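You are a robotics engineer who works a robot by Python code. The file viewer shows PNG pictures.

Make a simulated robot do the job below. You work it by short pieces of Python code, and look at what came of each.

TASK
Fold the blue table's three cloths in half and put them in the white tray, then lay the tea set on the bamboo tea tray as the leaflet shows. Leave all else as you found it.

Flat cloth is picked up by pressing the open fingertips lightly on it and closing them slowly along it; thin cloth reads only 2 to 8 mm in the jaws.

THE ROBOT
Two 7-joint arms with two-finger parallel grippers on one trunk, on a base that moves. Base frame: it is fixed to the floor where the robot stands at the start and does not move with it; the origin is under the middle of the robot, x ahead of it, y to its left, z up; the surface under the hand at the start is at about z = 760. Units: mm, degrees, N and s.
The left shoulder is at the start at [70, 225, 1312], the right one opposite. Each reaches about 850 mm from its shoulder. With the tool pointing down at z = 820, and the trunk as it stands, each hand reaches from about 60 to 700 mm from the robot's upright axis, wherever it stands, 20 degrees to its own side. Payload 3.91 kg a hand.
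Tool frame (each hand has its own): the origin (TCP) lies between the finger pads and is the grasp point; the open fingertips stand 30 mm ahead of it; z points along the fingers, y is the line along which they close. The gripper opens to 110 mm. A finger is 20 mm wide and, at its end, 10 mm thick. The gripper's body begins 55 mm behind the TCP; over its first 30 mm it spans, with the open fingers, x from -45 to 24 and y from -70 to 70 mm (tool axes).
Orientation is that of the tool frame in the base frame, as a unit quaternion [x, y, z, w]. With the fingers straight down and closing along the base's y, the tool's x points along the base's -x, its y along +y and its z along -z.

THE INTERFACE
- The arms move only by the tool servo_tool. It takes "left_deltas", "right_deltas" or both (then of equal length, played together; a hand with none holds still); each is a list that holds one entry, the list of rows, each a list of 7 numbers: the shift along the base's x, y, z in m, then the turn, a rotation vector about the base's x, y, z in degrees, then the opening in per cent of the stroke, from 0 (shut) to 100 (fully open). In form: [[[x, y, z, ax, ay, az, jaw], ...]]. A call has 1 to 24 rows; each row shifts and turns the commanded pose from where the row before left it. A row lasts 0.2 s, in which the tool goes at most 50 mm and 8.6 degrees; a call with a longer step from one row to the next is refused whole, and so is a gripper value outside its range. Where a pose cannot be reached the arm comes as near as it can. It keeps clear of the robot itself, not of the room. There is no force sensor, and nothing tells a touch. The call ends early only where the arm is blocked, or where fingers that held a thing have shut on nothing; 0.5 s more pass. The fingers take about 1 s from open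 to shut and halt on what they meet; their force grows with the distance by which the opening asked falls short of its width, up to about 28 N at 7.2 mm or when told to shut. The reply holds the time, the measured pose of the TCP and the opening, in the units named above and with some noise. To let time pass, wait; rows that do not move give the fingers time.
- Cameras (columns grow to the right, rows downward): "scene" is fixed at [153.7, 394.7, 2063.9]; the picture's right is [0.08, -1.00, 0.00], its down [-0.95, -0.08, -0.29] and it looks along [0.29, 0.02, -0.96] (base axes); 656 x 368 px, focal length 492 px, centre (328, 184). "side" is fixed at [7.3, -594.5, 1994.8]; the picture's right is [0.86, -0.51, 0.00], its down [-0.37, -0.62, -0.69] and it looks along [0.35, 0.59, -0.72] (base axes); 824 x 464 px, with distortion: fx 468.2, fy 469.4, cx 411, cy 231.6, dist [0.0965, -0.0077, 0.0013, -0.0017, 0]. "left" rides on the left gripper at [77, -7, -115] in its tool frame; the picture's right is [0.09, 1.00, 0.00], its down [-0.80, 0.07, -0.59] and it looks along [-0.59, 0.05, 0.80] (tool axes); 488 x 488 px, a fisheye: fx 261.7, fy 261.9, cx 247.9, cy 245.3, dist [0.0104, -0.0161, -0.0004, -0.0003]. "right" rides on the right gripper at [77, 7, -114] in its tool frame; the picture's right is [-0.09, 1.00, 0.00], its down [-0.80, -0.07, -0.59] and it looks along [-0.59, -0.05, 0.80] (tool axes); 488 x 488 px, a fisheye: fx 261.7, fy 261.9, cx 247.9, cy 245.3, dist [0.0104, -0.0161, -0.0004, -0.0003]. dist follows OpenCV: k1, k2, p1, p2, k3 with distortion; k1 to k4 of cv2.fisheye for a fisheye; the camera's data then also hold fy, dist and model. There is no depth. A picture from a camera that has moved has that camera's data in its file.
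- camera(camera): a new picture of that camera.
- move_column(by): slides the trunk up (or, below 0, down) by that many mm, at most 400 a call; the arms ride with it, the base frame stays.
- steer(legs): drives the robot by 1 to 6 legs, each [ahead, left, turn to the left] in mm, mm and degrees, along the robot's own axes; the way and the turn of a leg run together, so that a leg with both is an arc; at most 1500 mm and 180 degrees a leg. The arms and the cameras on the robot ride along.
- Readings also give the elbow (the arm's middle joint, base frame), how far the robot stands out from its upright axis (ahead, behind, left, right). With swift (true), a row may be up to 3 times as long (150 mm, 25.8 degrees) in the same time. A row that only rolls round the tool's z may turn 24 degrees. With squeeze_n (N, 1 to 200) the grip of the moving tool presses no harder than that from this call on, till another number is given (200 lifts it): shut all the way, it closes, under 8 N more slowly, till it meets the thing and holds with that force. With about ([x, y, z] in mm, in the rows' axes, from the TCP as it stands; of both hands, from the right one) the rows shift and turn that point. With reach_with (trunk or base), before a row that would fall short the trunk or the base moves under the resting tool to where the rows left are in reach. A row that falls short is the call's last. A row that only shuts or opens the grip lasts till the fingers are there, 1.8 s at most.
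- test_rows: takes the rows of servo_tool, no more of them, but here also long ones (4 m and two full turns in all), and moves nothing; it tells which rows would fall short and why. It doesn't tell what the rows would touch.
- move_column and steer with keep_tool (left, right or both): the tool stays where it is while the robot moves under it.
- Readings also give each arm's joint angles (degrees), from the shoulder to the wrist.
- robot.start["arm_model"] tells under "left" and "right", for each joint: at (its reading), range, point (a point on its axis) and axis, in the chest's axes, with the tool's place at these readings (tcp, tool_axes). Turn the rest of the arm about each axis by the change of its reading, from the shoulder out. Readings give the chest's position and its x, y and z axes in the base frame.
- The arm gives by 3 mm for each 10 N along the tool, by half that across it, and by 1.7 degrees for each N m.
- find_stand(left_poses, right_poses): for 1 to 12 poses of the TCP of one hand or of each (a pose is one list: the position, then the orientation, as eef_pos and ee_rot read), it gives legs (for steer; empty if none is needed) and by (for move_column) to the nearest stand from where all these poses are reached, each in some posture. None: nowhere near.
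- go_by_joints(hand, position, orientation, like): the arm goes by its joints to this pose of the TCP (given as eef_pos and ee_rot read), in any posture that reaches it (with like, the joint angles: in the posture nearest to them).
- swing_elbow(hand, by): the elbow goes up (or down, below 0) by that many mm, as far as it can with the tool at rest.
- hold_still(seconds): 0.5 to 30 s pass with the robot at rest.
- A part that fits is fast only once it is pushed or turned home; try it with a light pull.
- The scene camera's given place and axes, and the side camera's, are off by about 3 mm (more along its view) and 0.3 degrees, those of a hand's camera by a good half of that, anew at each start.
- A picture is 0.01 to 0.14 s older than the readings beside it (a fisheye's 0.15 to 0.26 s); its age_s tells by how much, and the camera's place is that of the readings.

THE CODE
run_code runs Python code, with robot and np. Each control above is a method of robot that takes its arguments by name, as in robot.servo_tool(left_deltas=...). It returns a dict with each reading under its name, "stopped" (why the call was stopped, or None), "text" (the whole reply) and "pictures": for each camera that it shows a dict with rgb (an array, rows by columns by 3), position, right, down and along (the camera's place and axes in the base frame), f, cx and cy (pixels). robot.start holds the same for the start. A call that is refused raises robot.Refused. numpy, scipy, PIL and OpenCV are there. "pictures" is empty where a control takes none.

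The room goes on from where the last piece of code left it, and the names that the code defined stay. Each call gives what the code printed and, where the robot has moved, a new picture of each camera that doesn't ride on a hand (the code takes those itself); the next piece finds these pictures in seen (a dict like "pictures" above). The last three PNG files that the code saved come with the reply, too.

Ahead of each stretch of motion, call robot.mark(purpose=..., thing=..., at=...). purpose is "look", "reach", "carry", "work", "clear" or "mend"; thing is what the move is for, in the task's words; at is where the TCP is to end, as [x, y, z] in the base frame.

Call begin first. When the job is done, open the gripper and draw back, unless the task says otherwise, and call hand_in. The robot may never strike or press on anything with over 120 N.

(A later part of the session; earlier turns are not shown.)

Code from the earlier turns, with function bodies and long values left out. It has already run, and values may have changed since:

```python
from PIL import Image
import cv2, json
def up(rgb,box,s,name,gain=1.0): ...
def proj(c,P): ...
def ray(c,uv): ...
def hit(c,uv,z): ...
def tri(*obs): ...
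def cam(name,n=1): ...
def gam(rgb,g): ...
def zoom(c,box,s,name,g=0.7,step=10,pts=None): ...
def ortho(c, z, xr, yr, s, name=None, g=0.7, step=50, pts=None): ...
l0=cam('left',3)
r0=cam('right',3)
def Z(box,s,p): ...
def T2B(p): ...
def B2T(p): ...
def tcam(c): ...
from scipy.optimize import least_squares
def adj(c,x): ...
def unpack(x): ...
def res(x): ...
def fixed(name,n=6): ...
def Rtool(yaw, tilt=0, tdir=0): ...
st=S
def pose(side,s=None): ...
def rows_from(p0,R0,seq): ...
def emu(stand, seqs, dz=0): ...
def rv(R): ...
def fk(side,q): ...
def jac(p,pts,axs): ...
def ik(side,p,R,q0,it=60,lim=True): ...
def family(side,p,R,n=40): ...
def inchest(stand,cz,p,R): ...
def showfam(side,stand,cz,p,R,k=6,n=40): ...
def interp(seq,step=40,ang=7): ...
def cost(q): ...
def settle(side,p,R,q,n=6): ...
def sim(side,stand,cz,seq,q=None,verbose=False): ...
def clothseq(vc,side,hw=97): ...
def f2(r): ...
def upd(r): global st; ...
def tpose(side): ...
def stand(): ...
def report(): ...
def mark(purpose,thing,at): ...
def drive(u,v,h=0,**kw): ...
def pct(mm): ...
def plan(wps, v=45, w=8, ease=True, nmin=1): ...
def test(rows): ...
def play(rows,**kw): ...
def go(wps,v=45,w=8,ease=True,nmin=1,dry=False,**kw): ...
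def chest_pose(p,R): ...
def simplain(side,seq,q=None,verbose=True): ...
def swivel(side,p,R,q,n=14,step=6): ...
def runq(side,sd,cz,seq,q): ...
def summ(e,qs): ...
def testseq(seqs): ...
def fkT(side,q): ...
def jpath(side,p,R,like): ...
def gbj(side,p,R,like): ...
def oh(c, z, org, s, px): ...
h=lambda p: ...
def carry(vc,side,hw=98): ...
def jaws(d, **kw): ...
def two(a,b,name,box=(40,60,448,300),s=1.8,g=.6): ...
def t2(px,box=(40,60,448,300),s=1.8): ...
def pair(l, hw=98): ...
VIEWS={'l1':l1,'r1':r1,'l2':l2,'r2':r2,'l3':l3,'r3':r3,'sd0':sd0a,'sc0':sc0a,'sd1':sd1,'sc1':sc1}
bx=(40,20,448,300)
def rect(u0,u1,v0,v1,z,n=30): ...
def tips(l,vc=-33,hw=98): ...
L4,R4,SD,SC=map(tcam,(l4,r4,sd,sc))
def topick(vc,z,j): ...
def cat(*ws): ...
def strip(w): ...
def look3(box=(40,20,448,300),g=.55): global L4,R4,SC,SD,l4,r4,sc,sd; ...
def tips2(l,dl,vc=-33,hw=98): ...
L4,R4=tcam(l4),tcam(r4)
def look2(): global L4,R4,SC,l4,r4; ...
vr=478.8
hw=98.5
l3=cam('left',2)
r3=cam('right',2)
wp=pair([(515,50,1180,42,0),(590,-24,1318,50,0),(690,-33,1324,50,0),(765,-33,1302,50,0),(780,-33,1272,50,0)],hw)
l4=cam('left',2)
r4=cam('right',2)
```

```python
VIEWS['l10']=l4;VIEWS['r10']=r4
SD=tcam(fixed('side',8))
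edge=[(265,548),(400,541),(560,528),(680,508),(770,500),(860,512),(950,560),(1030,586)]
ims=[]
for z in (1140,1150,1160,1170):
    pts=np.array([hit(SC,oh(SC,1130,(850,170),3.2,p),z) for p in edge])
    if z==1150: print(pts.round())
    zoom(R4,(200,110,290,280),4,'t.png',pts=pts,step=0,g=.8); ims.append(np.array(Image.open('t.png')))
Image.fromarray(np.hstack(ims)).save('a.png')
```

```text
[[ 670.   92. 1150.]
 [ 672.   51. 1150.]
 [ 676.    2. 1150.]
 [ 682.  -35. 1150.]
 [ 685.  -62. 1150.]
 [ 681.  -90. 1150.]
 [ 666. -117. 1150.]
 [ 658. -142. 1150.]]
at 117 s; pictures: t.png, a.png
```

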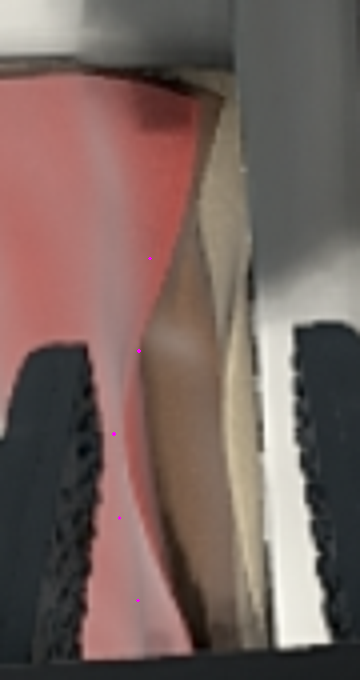

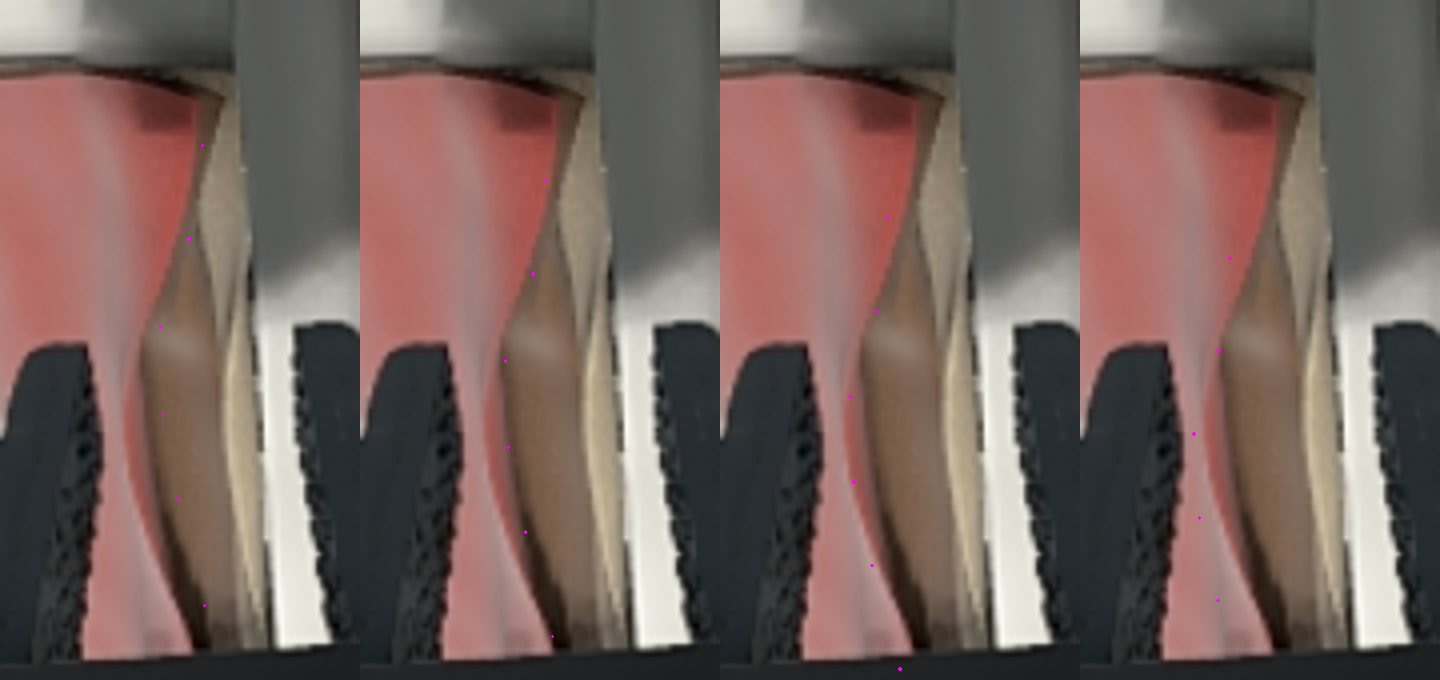

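```python
TV={k:tcam(v) for k,v in VIEWS.items()}
def vcam(c,P,half,n=300):
    # upright pinhole view from the camera's place toward P
    d=np.array(P,float)-c['position']; D=np.linalg.norm(d); d/=D
    r=np.cross(d,[0,0,1.]); r/=np.linalg.norm(r); dn=np.cross(d,r)
    v={'position':c['position'],'along':d,'right':r,'down':dn,'f':n/2*D/half,'cx':n/2-.5,'cy':n/2-.5}
    X,Y=np.meshgrid(np.arange(n),np.arange(n))
    Q=c['position']+d+((X.ravel()-v['cx'])/v['f'])[:,None]*r+((Y.ravel()-v['cy'])/v['f'])[:,None]*dn
    uv=proj(c,Q).reshape(n,n,2).astype(np.float32)
    v['rgb']=cv2.remap(c['rgb'].astype(np.float32),uv[...,0],uv[...,1],cv2.INTER_CUBIC); return v
def circ(u,v,z,r,n=36):
    a=np.linspace(0,2*np.pi,n,endpoint=False); return np.stack([u+r*np.cos(a),v+r*np.sin(a),np.full(n,float(z))],1)
def sheet(names,P,half,pts=None,n=360,cols=4,name='a.png',g=.65):
    tiles=[];vs={}
    for k in names:
        v=vcam(TV[k] if isinstance(k,str) else k,P,half,n); k=k if isinstance(k,str) else str(len(vs)); vs[k]=v
        o=np.ascontiguousarray(gam(v['rgb'],g))
        if pts is not None:
            for x,y in proj(v,pts):
                if 0<=x<n-1 and 0<=y<n-1: o[int(round(y)),int(round(x))]=(0,255,0); o[int(y):int(y)+2,int(x):int(x)+2]=(0,255,0)
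        cv2.putText(o,k,(3,14),0,.5,(255,255,0)); tiles.append(o)
    while len(tiles)%cols: tiles.append(np.zeros_like(tiles[0]))
    Image.fromarray(np.vstack([np.hstack(tiles[i:i+cols]) for i in range(0,len(tiles),cols)])).save(name); return vs
TV['sd']=SD
vp=sheet(['l3','r3','l6','l9','r9','r7','l5','sd0'],(785,120,800),85,name='a.png')
vc_=sheet(['r3','l6','r6','r9','l5','r5','r7','sd0'],(752,-10,790),50,name='b.png')
vd=sheet(['l6','r6','r5','l5','r3','r10','l10','sd0'],(780,-135,790),85,name='c.png')
```

```text
at 117 s; pictures: a.png, b.png, c.png
```

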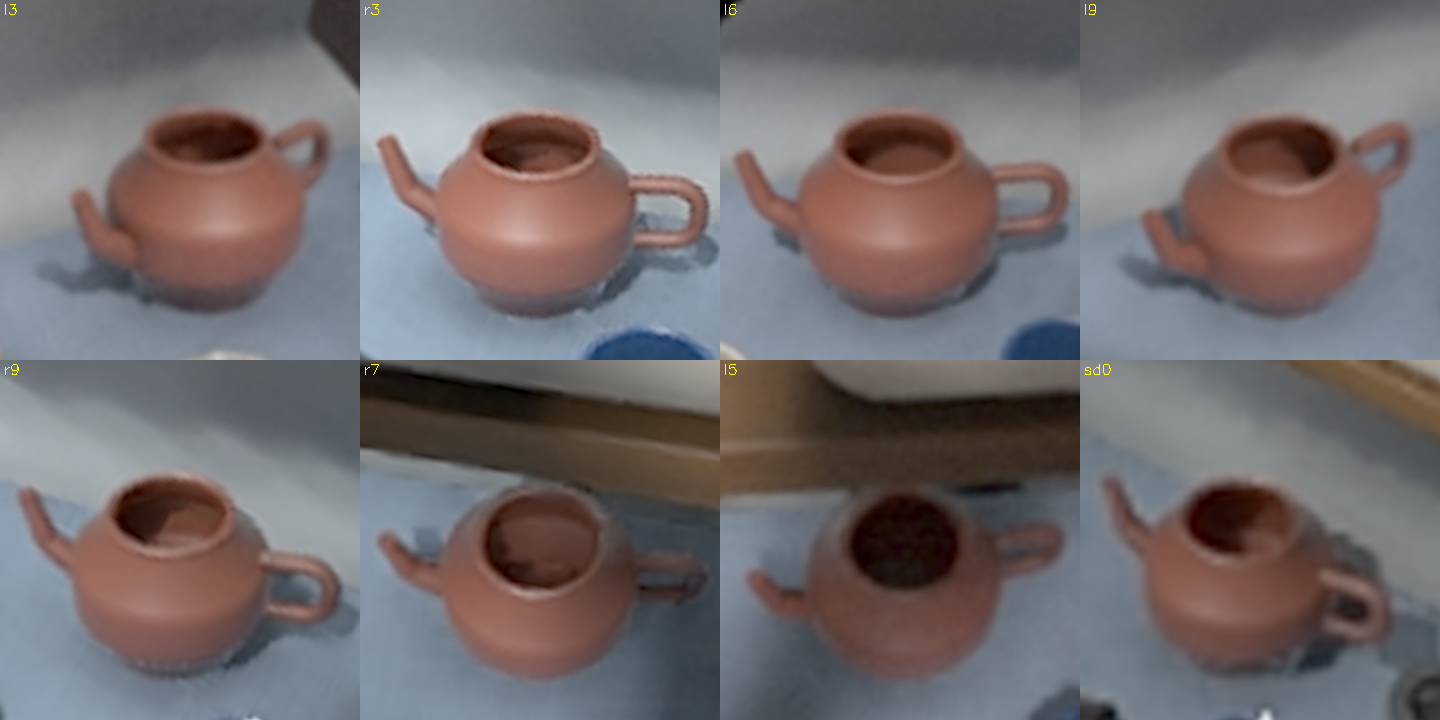

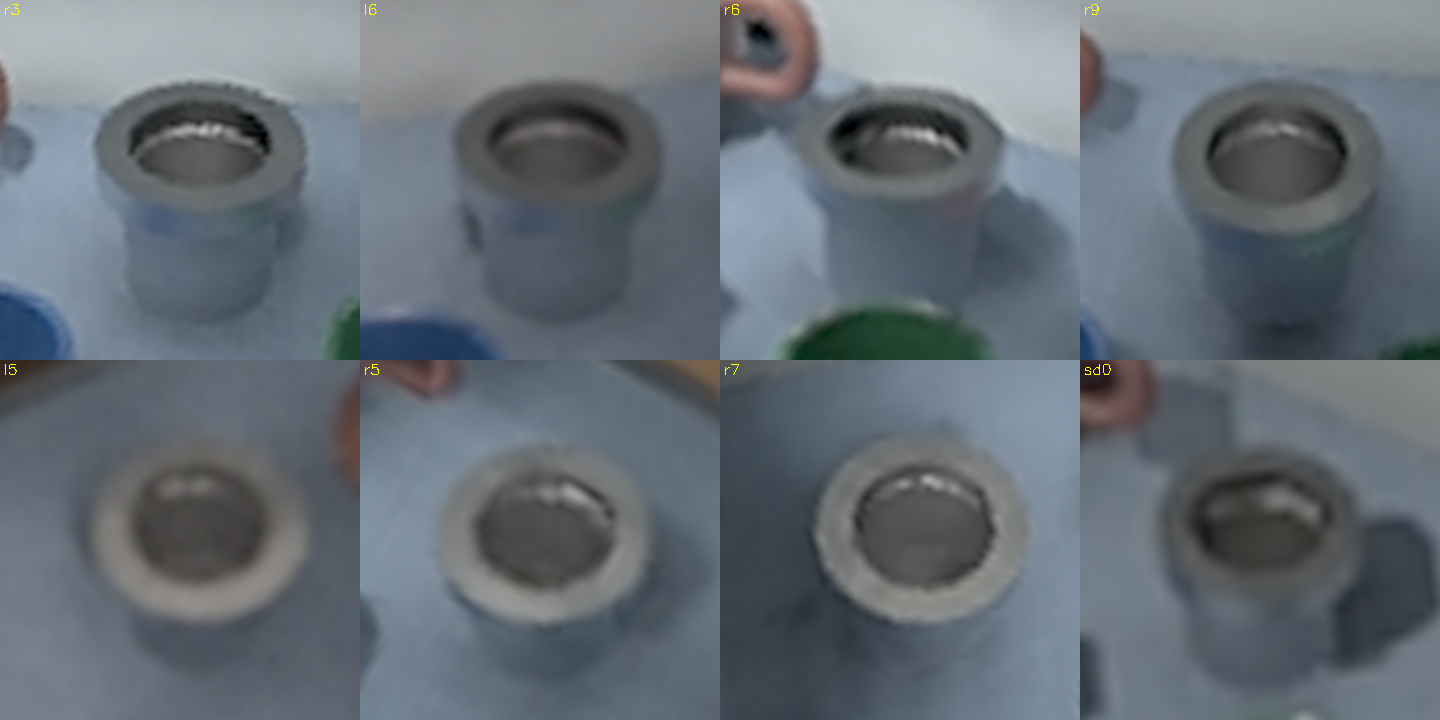

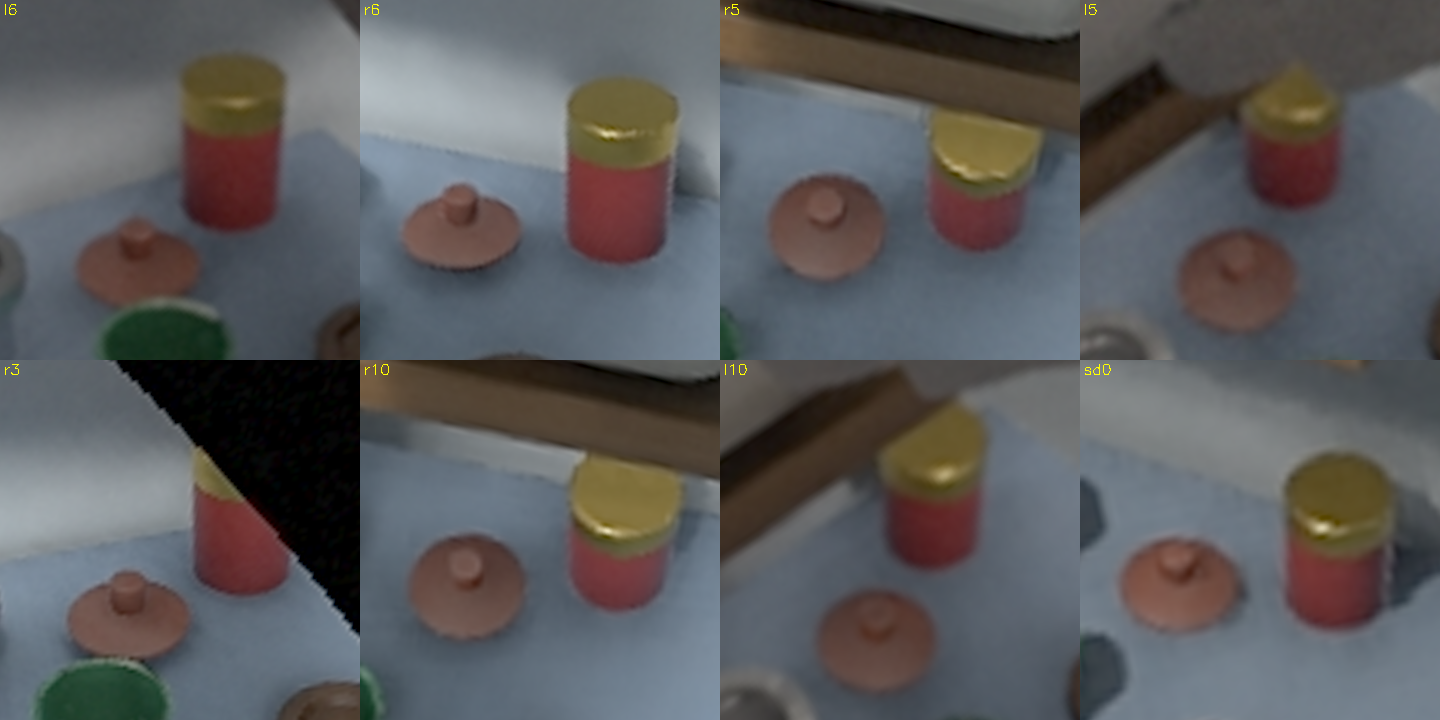

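```python
def trv(vs,d): return tri(*[(vs[k],np.array(p,float)) for k,p in d.items()])
print('mouth',trv(vp,dict(l3=(205,139),r3=(176,146),l6=(180,147),l9=(201,153),r9=(172,155),r7=(182,182),l5=(185,180),sd0=(162,160))))
print('spout',trv(vp,dict(l3=(80,193),r3=(25,141),l6=(22,154),l9=(72,215),r9=(26,132),r7=(25,180),l5=(36,216),sd0=(30,121))))
print('handle',trv(vp,dict(l3=(322,150),r3=(339,214),l6=(340,194),l9=(324,148),r9=(334,236),r7=(341,218))))
print('inf',trv(vc_,dict(r3=(200,146),l6=(198,142),r6=(180,142),r9=(197,157),l5=(200,170),r5=(185,173),r7=(203,168),sd0=(182,163))))
print('knob',trv(vd,dict(l6=(137,229),r6=(100,194),r5=(106,203),l5=(158,255),r3=(128,222),r10=(106,206),l10=(155,254),sd0=(96,192))))
print('lidrim',trv(vd,dict(l6=(139,268),r6=(101,230),r5=(107,227),l5=(158,280),r3=(129,260),r10=(107,228),l10=(157,280),sd0=(100,224))))
print('caddy',trv(vd,dict(l6=(233,80),r6=(263,106),sd0=(259,131))))
v1=sheet(['r1','r3','l6','l5','r5','r9','r7','sd0'],(664,41,785),50,name='a.png')
v2=sheet(['r1','r3','l6','l5','r5','r9','r2','sd'],(560,33,768),45,name='b.png',g=.5)
v3=sheet(['l3','l8','r8','l7','r7','l9','sc1','sd'],(650,340,770),120,name='c.png')
```

```text
mouth (array([767.8, 117. , 828.9]), [[-1.1, 1.3], [-1.6, 0.8], [2.1, 2.0], [1.2, -2.5], [-2.6, -0.2], [-3.4, -2.1], [4.0, -0.2], [1.2, -0.4]])
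spout (array([755. , 184.5, 828. ]), [[-1.0, 1.4], [-2.0, -1.6], [3.9, 3.9], [0.2, -1.7], [-2.4, 1.2], [-0.5, -0.1], [1.9, -0.2], [0.6, -3.4]])
handle (array([780.2,  43. , 798.3]), [[-2.6, -2.4], [0.0, 2.4], [3.7, 4.8], [0.5, -4.0], [-3.3, -0.4], [-1.2, -0.3]])
inf (array([746.1, -14.5, 805.6]), [[-3.4, 1.4], [2.9, 2.8], [0.5, 4.4], [-3.4, 0.1], [4.8, -10.4], [-5.2, -1.1], [-1.6, -0.7], [0.6, -1.4]])
knob (array([ 760.4, -102.3,  785.1]), [[-0.4, -0.2], [0.0, 3.7], [-3.8, 2.0], [-0.5, -5.5], [-3.8, 2.6], [-3.9, -1.1], [2.6, -4.7], [3.4, 1.3]])
lidrim (array([ 760.1, -102.5,  763.3]), [[-0.8, -0.6], [1.0, 4.7], [-2.4, 0.2], [0.8, -4.0], [-2.9, 2.3], [-2.4, -0.6], [1.9, -3.9], [0.2, -0.3]])
caddy (array([ 791.7, -170.3,  829.4]), [[0.1, -1.7], [-1.0, 2.7], [0.4, -1.1]])
at 117 s; pictures: a.png, b.png, c.png
```

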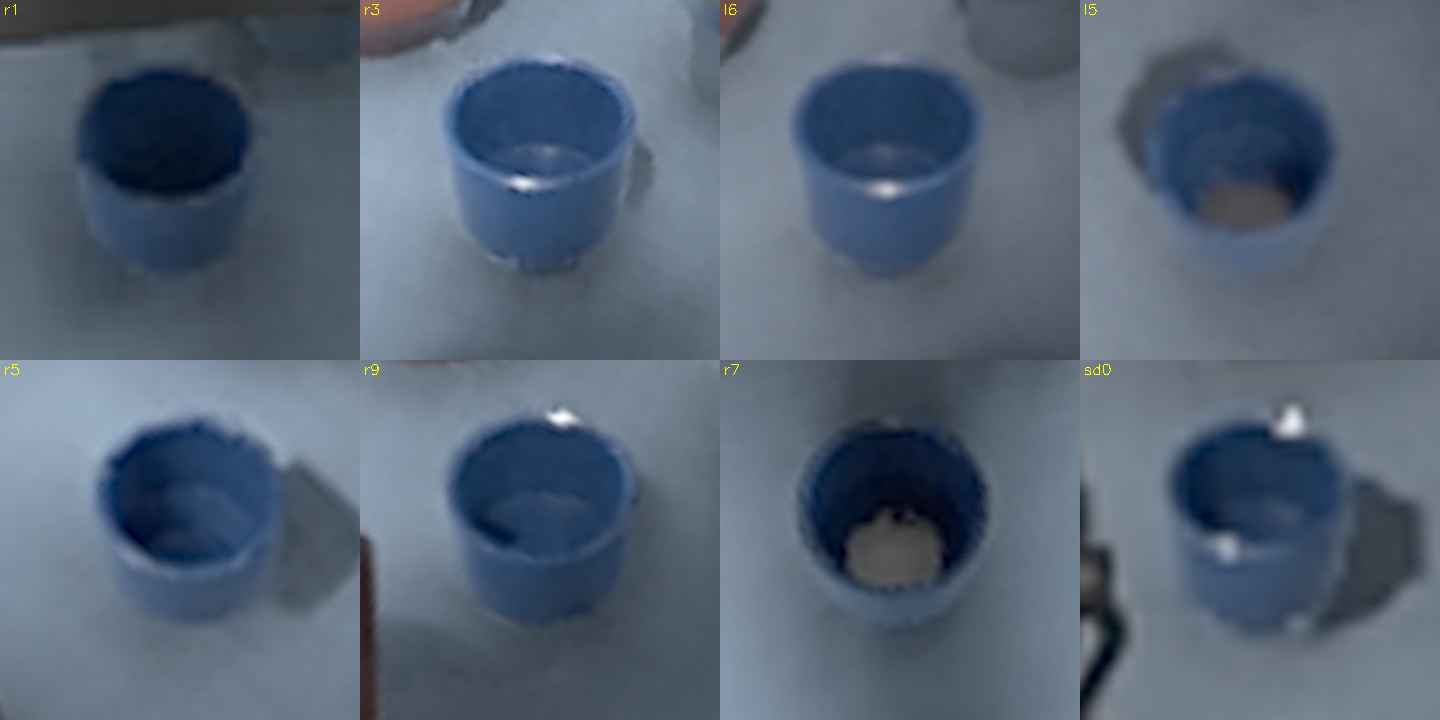

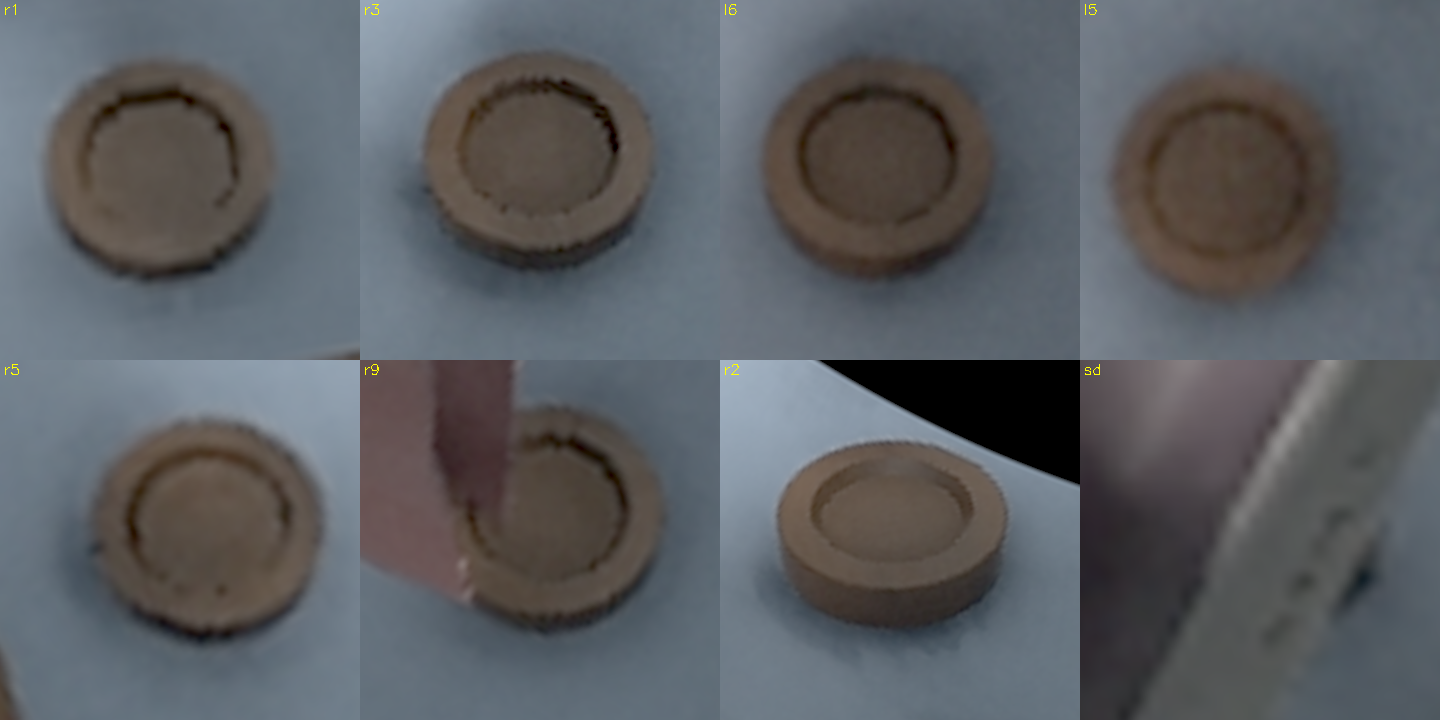

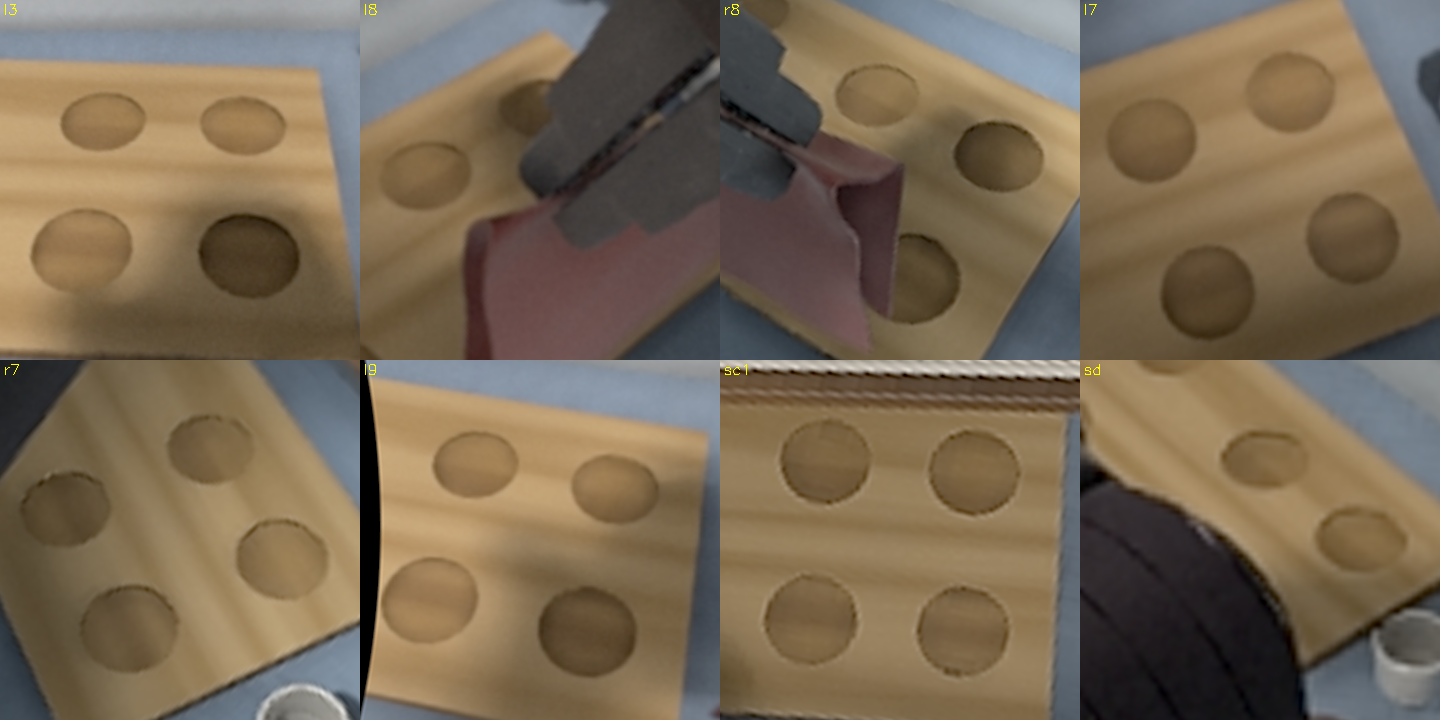

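```python
def multisheet(items,name,n=240,g=.55):
    out={};rows=[]
    for key,P,half,names in items:
        out[key]=sheet(names,P,half,n=n,cols=6,name='t.png',g=g); rows.append(np.array(Image.open('t.png')))
    Image.fromarray(np.vstack(rows)).save(name); return out
m1=multisheet([('green',(660,-68,790),45,['r1','l6','r6','l5','r5','r7']),('yellow',(549,-156,790),45,['r1','r6','l5','r5','r10','sc0']),('white',(636,181,790),45,['r1','l3','r3','l5','l7','r7']),
 ('s1',(550,175,770),45,['r1','l3','l5','r7','l7','r0'])],'a.png')
m2=multisheet([('s3',(567,-72,770),45,['r1','l5','r5','l10','r10','sc0']),('s4',(653,-165,770),45,['l6','r6','l5','r5','r10','sc0']),
 ('potR',(613,527,772),55,['l8','l7','l0','r1','sc1','sc0']),('cadR',(729,522,772),45,['l8','l7','r1','r7','sd0','sd'])],'b.png')
import os; os.remove('t.png')
```

```text
Traceback (most recent call last):
  File "code54", line 7, in <module>
    m1=multisheet([('green',(660,-68,790),45,['r1','l6','r6','l5','r5','r7']),('yellow',(549,-156,790),45,['r1','r6','l5','r5','r10','sc0']),('white',(636,181,790),45,['r1','l3','r3','l5','l7','r7']),
  File "code54", line 5, in multisheet
    out[key]=sheet(names,P,half,n=n,cols=6,name='t.png',g=g); rows.append(np.array(Image.open('t.png')))
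             ~~~~~^^^^^^^^^^^^^^^^^^^^^^^^^^^^^^^^^^^^^^^^^^
  File "code52", line 17, in sheet
    v=vcam(TV[k] if isinstance(k,str) else k,P,half,n); k=k if isinstance(k,str) else str(len(vs)); vs[k]=v
           ~~^^^
KeyError: 'r0'
at 117 s; pictures: t.png
```

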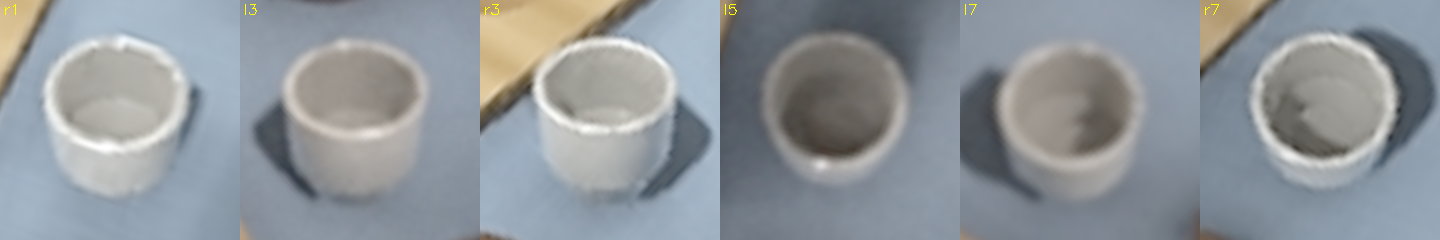

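```python
TV['r0']=tcam(r0);TV['l0']=tcam(l0)
m1=multisheet([('green',(660,-68,790),45,['r1','l6','r6','l5','r5','r7']),('yellow',(549,-156,790),45,['r1','r6','l5','r5','r10','sc0']),('white',(636,181,790),45,['r1','l3','r3','l5','l7','r7']),
 ('s1',(550,175,770),45,['r1','l3','l5','r7','l7','r0'])],'a.png')
m2=multisheet([('s3',(567,-72,770),45,['r1','l5','r5','l10','r10','sc0']),('s4',(653,-165,770),45,['l6','r6','l5','r5','r10','sc0']),
 ('potR',(613,527,772),55,['l8','l7','l0','r1','sc1','sc0']),('cadR',(729,522,772),45,['l8','l7','r1','r7','sd0','sd'])],'b.png')
import os; os.remove('t.png')
```

```text
at 117 s; pictures: a.png, b.png
```

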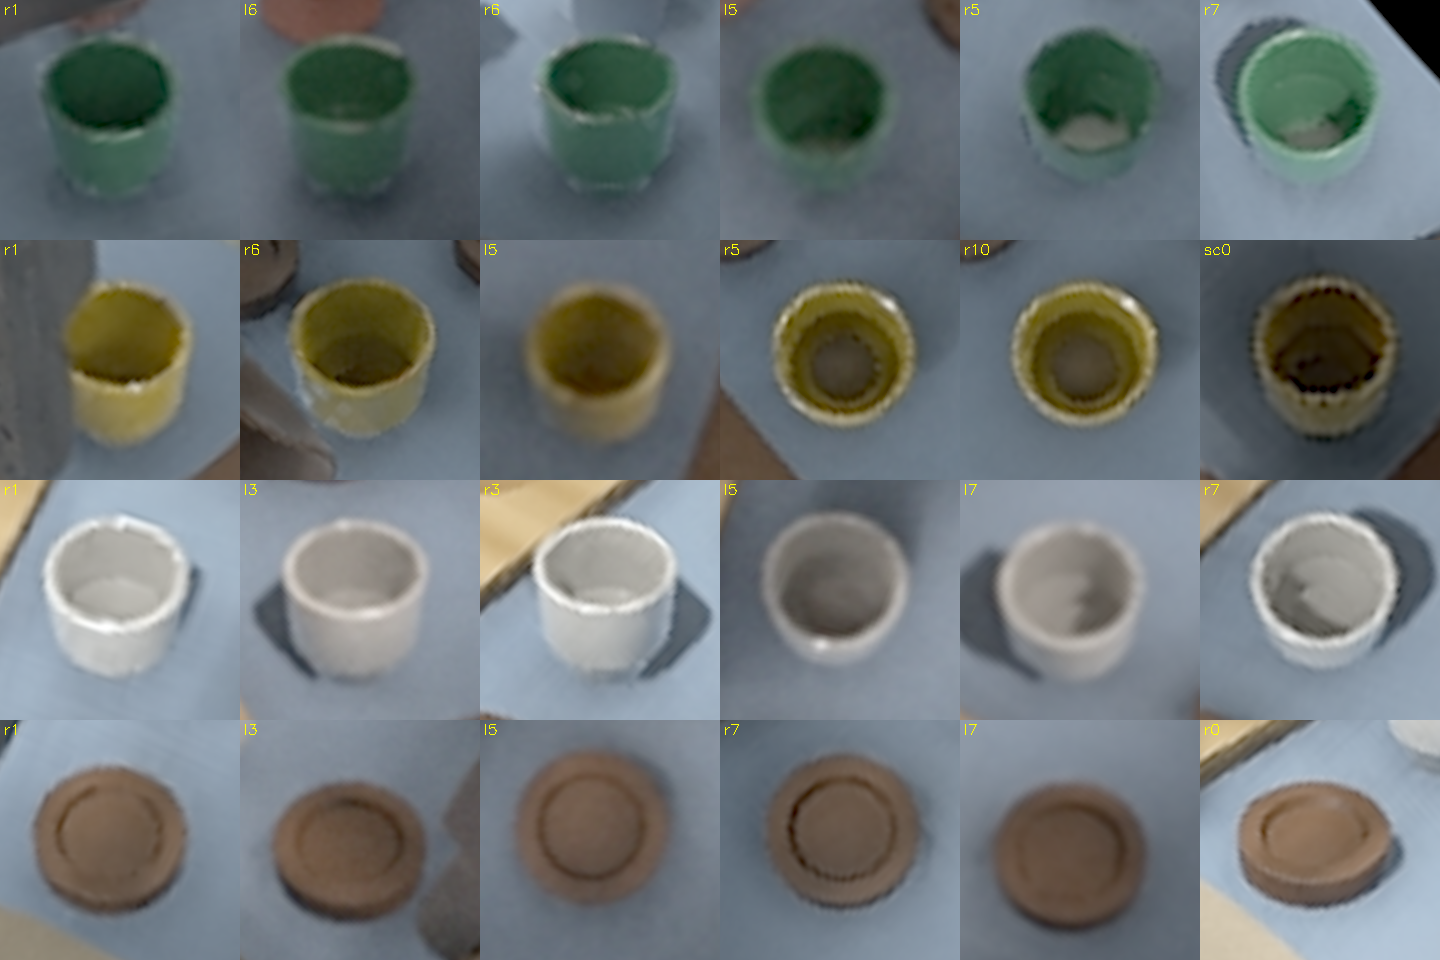

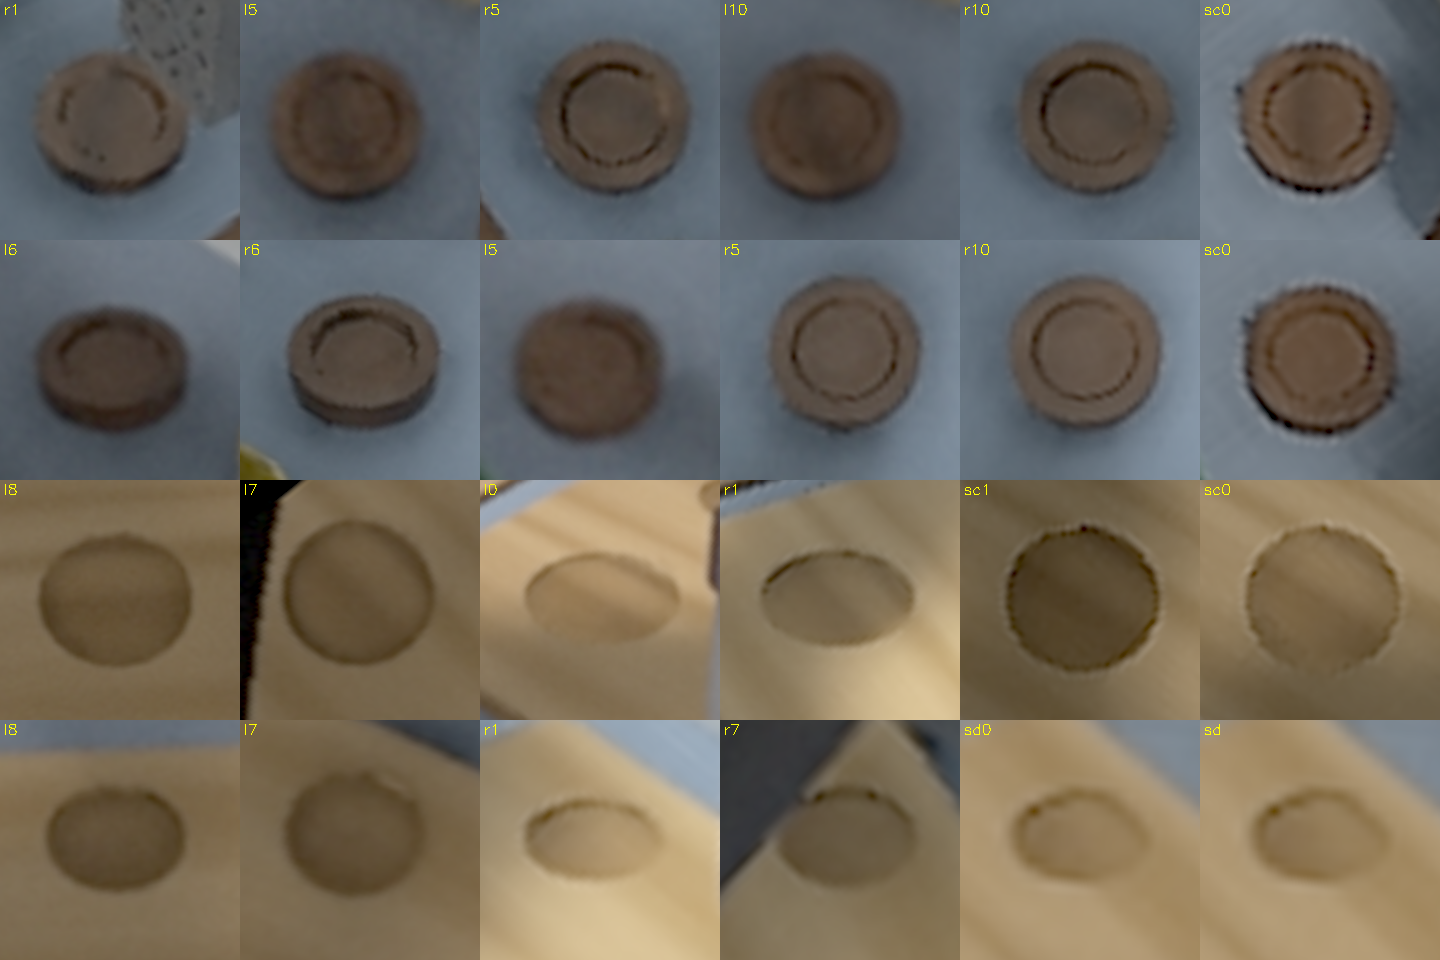

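```python
OB=[]
def add(n,vs,d):
    for k,p in d.items():
        key='sd' if k=='sd' else k
        v=vs[k]; OB.append((n,key,proj(TV[key],v['position']+300*ray(v,p))[0]))
add('mouth',vp,dict(l3=(205,139),r3=(176,146),l6=(180,147),l9=(201,153),r9=(172,155),r7=(182,182),l5=(185,180),sd0=(162,160)))
add('spout',vp,dict(l3=(80,193),r3=(25,141),l6=(22,154),l9=(72,215),r9=(26,132),r7=(25,180),l5=(36,216),sd0=(30,121)))
add('handle',vp,dict(l3=(322,150),r3=(339,214),l6=(340,194),l9=(324,148),r9=(334,236),r7=(341,218)))
add('inf',vc_,dict(r3=(200,146),l6=(198,142),r6=(180,142),r9=(197,157),l5=(200,170),r5=(185,173),r7=(203,168),sd0=(182,163)))
add('knob',vd,dict(l6=(137,229),r6=(100,194),r5=(106,203),l5=(158,255),r3=(128,222),r10=(106,206),l10=(155,254),sd0=(96,192)))
add('lidrim',vd,dict(l6=(139,268),r6=(101,230),r5=(107,227),l5=(158,280),r3=(129,260),r10=(107,228),l10=(157,280),sd0=(100,224)))
add('caddy',vd,dict(l6=(233,80),r6=(263,106),sd0=(259,131)))
add('blue',v1,dict(r1=(165,133),r3=(180,124),l6=(168,125),l5=(164,152),r5=(190,136),r9=(182,128),r7=(175,148),sd0=(179,127)))
add('s2',v2,dict(r1=(160,159),r3=(179,150),l6=(158,157),l5=(145,180),r5=(209,162),r2=(172,152)))
add('BL',v3,dict(l3=(103,121),l8=(66,175),r8=(157,95),l7=(72,140),r7=(210,89),l9=(115,104),sc1=(105,101),sd=(184,99)))
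add('BR',v3,dict(l3=(243,125),r8=(279,156),l7=(211,92),r7=(282,199),l9=(255,129),sc1=(254,112),sd=(281,178)))
add('FL',v3,dict(l3=(81,250),l7=(127,292),r7=(65,149),l9=(70,240),sc1=(91,259)))
add('FR',v3,dict(l3=(249,255),l7=(273,238),r7=(129,269),l9=(227,271),sc1=(243,271)))
def addrow(n,vs,ps):
    add(n,vs,{k:(p[0]%240,p[1]%240) for k,p in zip(vs,ps) if p})
addrow('green',m1['green'],[(109,85),(349,82),(609,77),(824,96),(1092,92),(1308,92)])
addrow('yellow',m1['yellow'],[None,(363,336),(599,343),(845,353),(1085,352),(1325,339)])
addrow('white',m1['white'],[(116,574),(355,569),(606,565),(836,581),(1070,585),(1325,579)])
addrow('s1',m1['s1'],[(110,833),(351,843),(592,827),(843,830),(1070,851),(1315,830)])
addrow('s3',m2['s3'],[(112,115),(347,121),(613,114),(826,121),(1094,114),(1317,112)])
addrow('s4',m2['s4'],[(112,358),(364,352),(590,363),(845,350),(1085,350),(1320,356)])
addrow('potR',m2['potR'],[(115,600),(359,592),(602,599),(837,598),(1083,598),(1323,599)])
addrow('cadR',m2['cadR'],[(116,839),(355,835),(594,839),(847,837),(1081,835),(1321,835)])
names=list(dict.fromkeys(o[0] for o in OB)); views=list(dict.fromkeys(o[1] for o in OB))
def grp(k): return 'sc' if k.startswith('sc') else 'sd' if k.startswith('sd') else k[0]
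G=['l','r','sc','sd']
def adjc(c,x):
    B=np.stack([c['right'],c['down'],c['along']],1); return adj(c,np.r_[B@x[:3],B@x[3:]])
hv=[k for k in views if grp(k) in 'lr']
P0=np.array([tri(*[(TV[k],uv) for n2,k,uv in OB if n2==n])[0] for n in names])
def unp(x):
    g={k:x[6*i:6*i+6] for i,k in enumerate(G)}; e={k:x[24+6*i:30+6*i] for i,k in enumerate(hv)}
    return g,e,x[24+6*len(hv):].reshape(-1,3)
byv={k:([names.index(o[0]) for o in OB if o[1]==k],np.array([o[2] for o in OB if o[1]==k])) for k in views}
def res2(x):
    g,e,P=unp(x); r=[]
    for k,(idx,uv) in byv.items():
        c=adjc(TV[k],g[grp(k)]+e.get(k,0)); r.append(((proj(c,P[idx])-uv)/.25).ravel())
    for k in G: r.append(g[k]/np.array([1.2]*3+[.15]*3 if k in'lr' else [2.5]*3+[.2]*3))
    for k in hv: r.append(e[k]/np.array([.4]*3+[.1]*3))
    return np.concatenate(r)
sol=least_squares(res2,np.r_[np.zeros(24+6*len(hv)),P0.ravel()],loss='soft_l1',max_nfev=12)
g,e,P=unp(sol.x); print(sol.cost,len(OB)); print({k:v.round(2) for k,v in g.items()})
PT={n:p for n,p in zip(names,P)}
for n,p0 in zip(names,P0): print(n,PT[n].round(1),p0)
MOUNT=g
```

```text
47.20890614749107 135
{'l': array([ 2.11,  0.42,  0.26, -0.09, -0.03, -0.17]), 'r': array([-0.87,  0.29,  0.18, -0.17,  0.09,  0.05]), 'sc': array([-0.55,  0.06, -0.4 ,  0.04, -0.09, -0.1 ]), 'sd': array([-0.19, -0.47,  0.54,  0.01,  0.01, -0.02])}
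mouth [767.3 117.4 830.5] [767.8 117.  829. ]
spout [754.2 184.7 830. ] [755.  184.5 828. ]
handle [779.4  44.  800.1] [780.1  43.  798.3]
inf [745.6 -13.7 806.8] [746.1 -14.5 805.6]
knob [ 759.4 -101.8  786.9] [ 760.4 -102.3  785.1]
lidrim [ 758.7 -101.7  765.6] [ 760.1 -102.5  763.3]
caddy [ 791.9 -169.7  829.6] [ 791.7 -170.3  829.4]
blue [667.   43.2 804.7] [668.1  43.  801.8]
s2 [567.1  36.2 771.1] [567.9  36.1 768.1]
BL [704.  393.8 773.7] [704.4 393.9 771.3]
BR [699.2 293.6 773.4] [699.7 293.3 771.2]
FL [593.9 399.1 772.8] [593.9 399.6 770.4]
FR [589.  298.7 773.4] [589.3 298.9 769.4]
green [666.1 -66.9 806.1] [666.7 -67.2 804. ]
yellow [ 549.8 -156.1  805.4] [ 549.8 -157.1  803.8]
white [638.8 181.8 805.8] [639.1 182.2 803. ]
s1 [552.6 178.3 771.6] [552.2 179.2 769.5]
s3 [571.6 -71.4 771.5] [572.  -72.2 766.7]
s4 [ 656.6 -164.2  770.1] [ 656.8 -165.4  768.3]
potR [615.2 528.2 772.1] [614.2 527.8 771.4]
cadR [730.2 522.6 773.7] [731.  524.  770.9]
at 117 s; pictures: none, as the robot has not moved
```

```python
def hc(c,k): return adjc(c,MOUNT[k])
TA={k:hc(c,grp(k)) for k,c in TV.items()}
def rings(c,prof,n=40): return np.vstack([circ(c[0],c[1],z,r,n) for r,z in prof])
def sideview(k,c,half=85,n=700,zc=795):
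    # picture mapped on the upright plane through c that faces the camera
    cam_=TA[k]; d=np.array([c[0],c[1],0])-cam_['position']*[1,1,0]; d/=np.linalg.norm(d); r=np.cross(d,[0,0,1.])
    a=np.linspace(-half,half,n); X,Y=np.meshgrid(a,-a)
    Q=np.array([c[0],c[1],zc])+X.ravel()[:,None]*r+Y.ravel()[:,None]*np.array([0,0,1.])
    uv=proj(cam_,Q).reshape(n,n,2).astype(np.float32)
    o=np.ascontiguousarray(gam(cv2.remap(cam_['rgb'].astype(np.float32),uv[...,0],uv[...,1],cv2.INTER_CUBIC),.65)); s=n/2/half
    for x in range(-80,81,10):
        for z in range(760,850,10):
            cv2.circle(o,(int(n/2+x*s),int(n/2-(z-zc)*s)),1,(0,255,0),-1)
    for z in range(760,850,10): cv2.putText(o,str(z),(0,int(n/2-(z-zc)*s)+4),0,.4,(255,255,0))
    return o
Image.fromarray(np.hstack([sideview('l6',PT['mouth']),sideview('r3',PT['mouth'])])).save('a.png')
potprof=[(31,760),(45,787),(46,800),(28,823),(28,830),(23,830)]
sheet([TA[k] for k in('l6','r3','l9')],(767,117,798),60,pts=rings(PT['mouth'],potprof),n=480,cols=3,name='b.png')
tl=[]
for k,c,prof,half in[('r3',PT['inf'],[(28,806.5),(19,806.5),(28,797),(21,760)],40),('r6',PT['knob'],[(7.5,787),(7.5,775),(28,766)],40),('r6',PT['caddy'],[(24,829.5),(24,812),(23,760)],50),('r3',PT['white'],[(25.5,805.5),(23,770),(16,760)],40),('r2',PT['s2'],[(28,771.5),(28,760),(19.5,771.5),(18,767)],40),('l3',PT['FR'],[(30.5,773)],40)]:
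    sheet([TA[k]],(c[0],c[1],(c[2]+760)/2),half,pts=rings(c,prof),n=480,cols=1,name='c.png');tl.append(np.array(Image.open('c.png')))
Image.fromarray(np.vstack([np.hstack(tl[:3]),np.hstack(tl[3:])])).save('c.png')
```

```text
at 117 s; pictures: a.png, b.png, c.png
```

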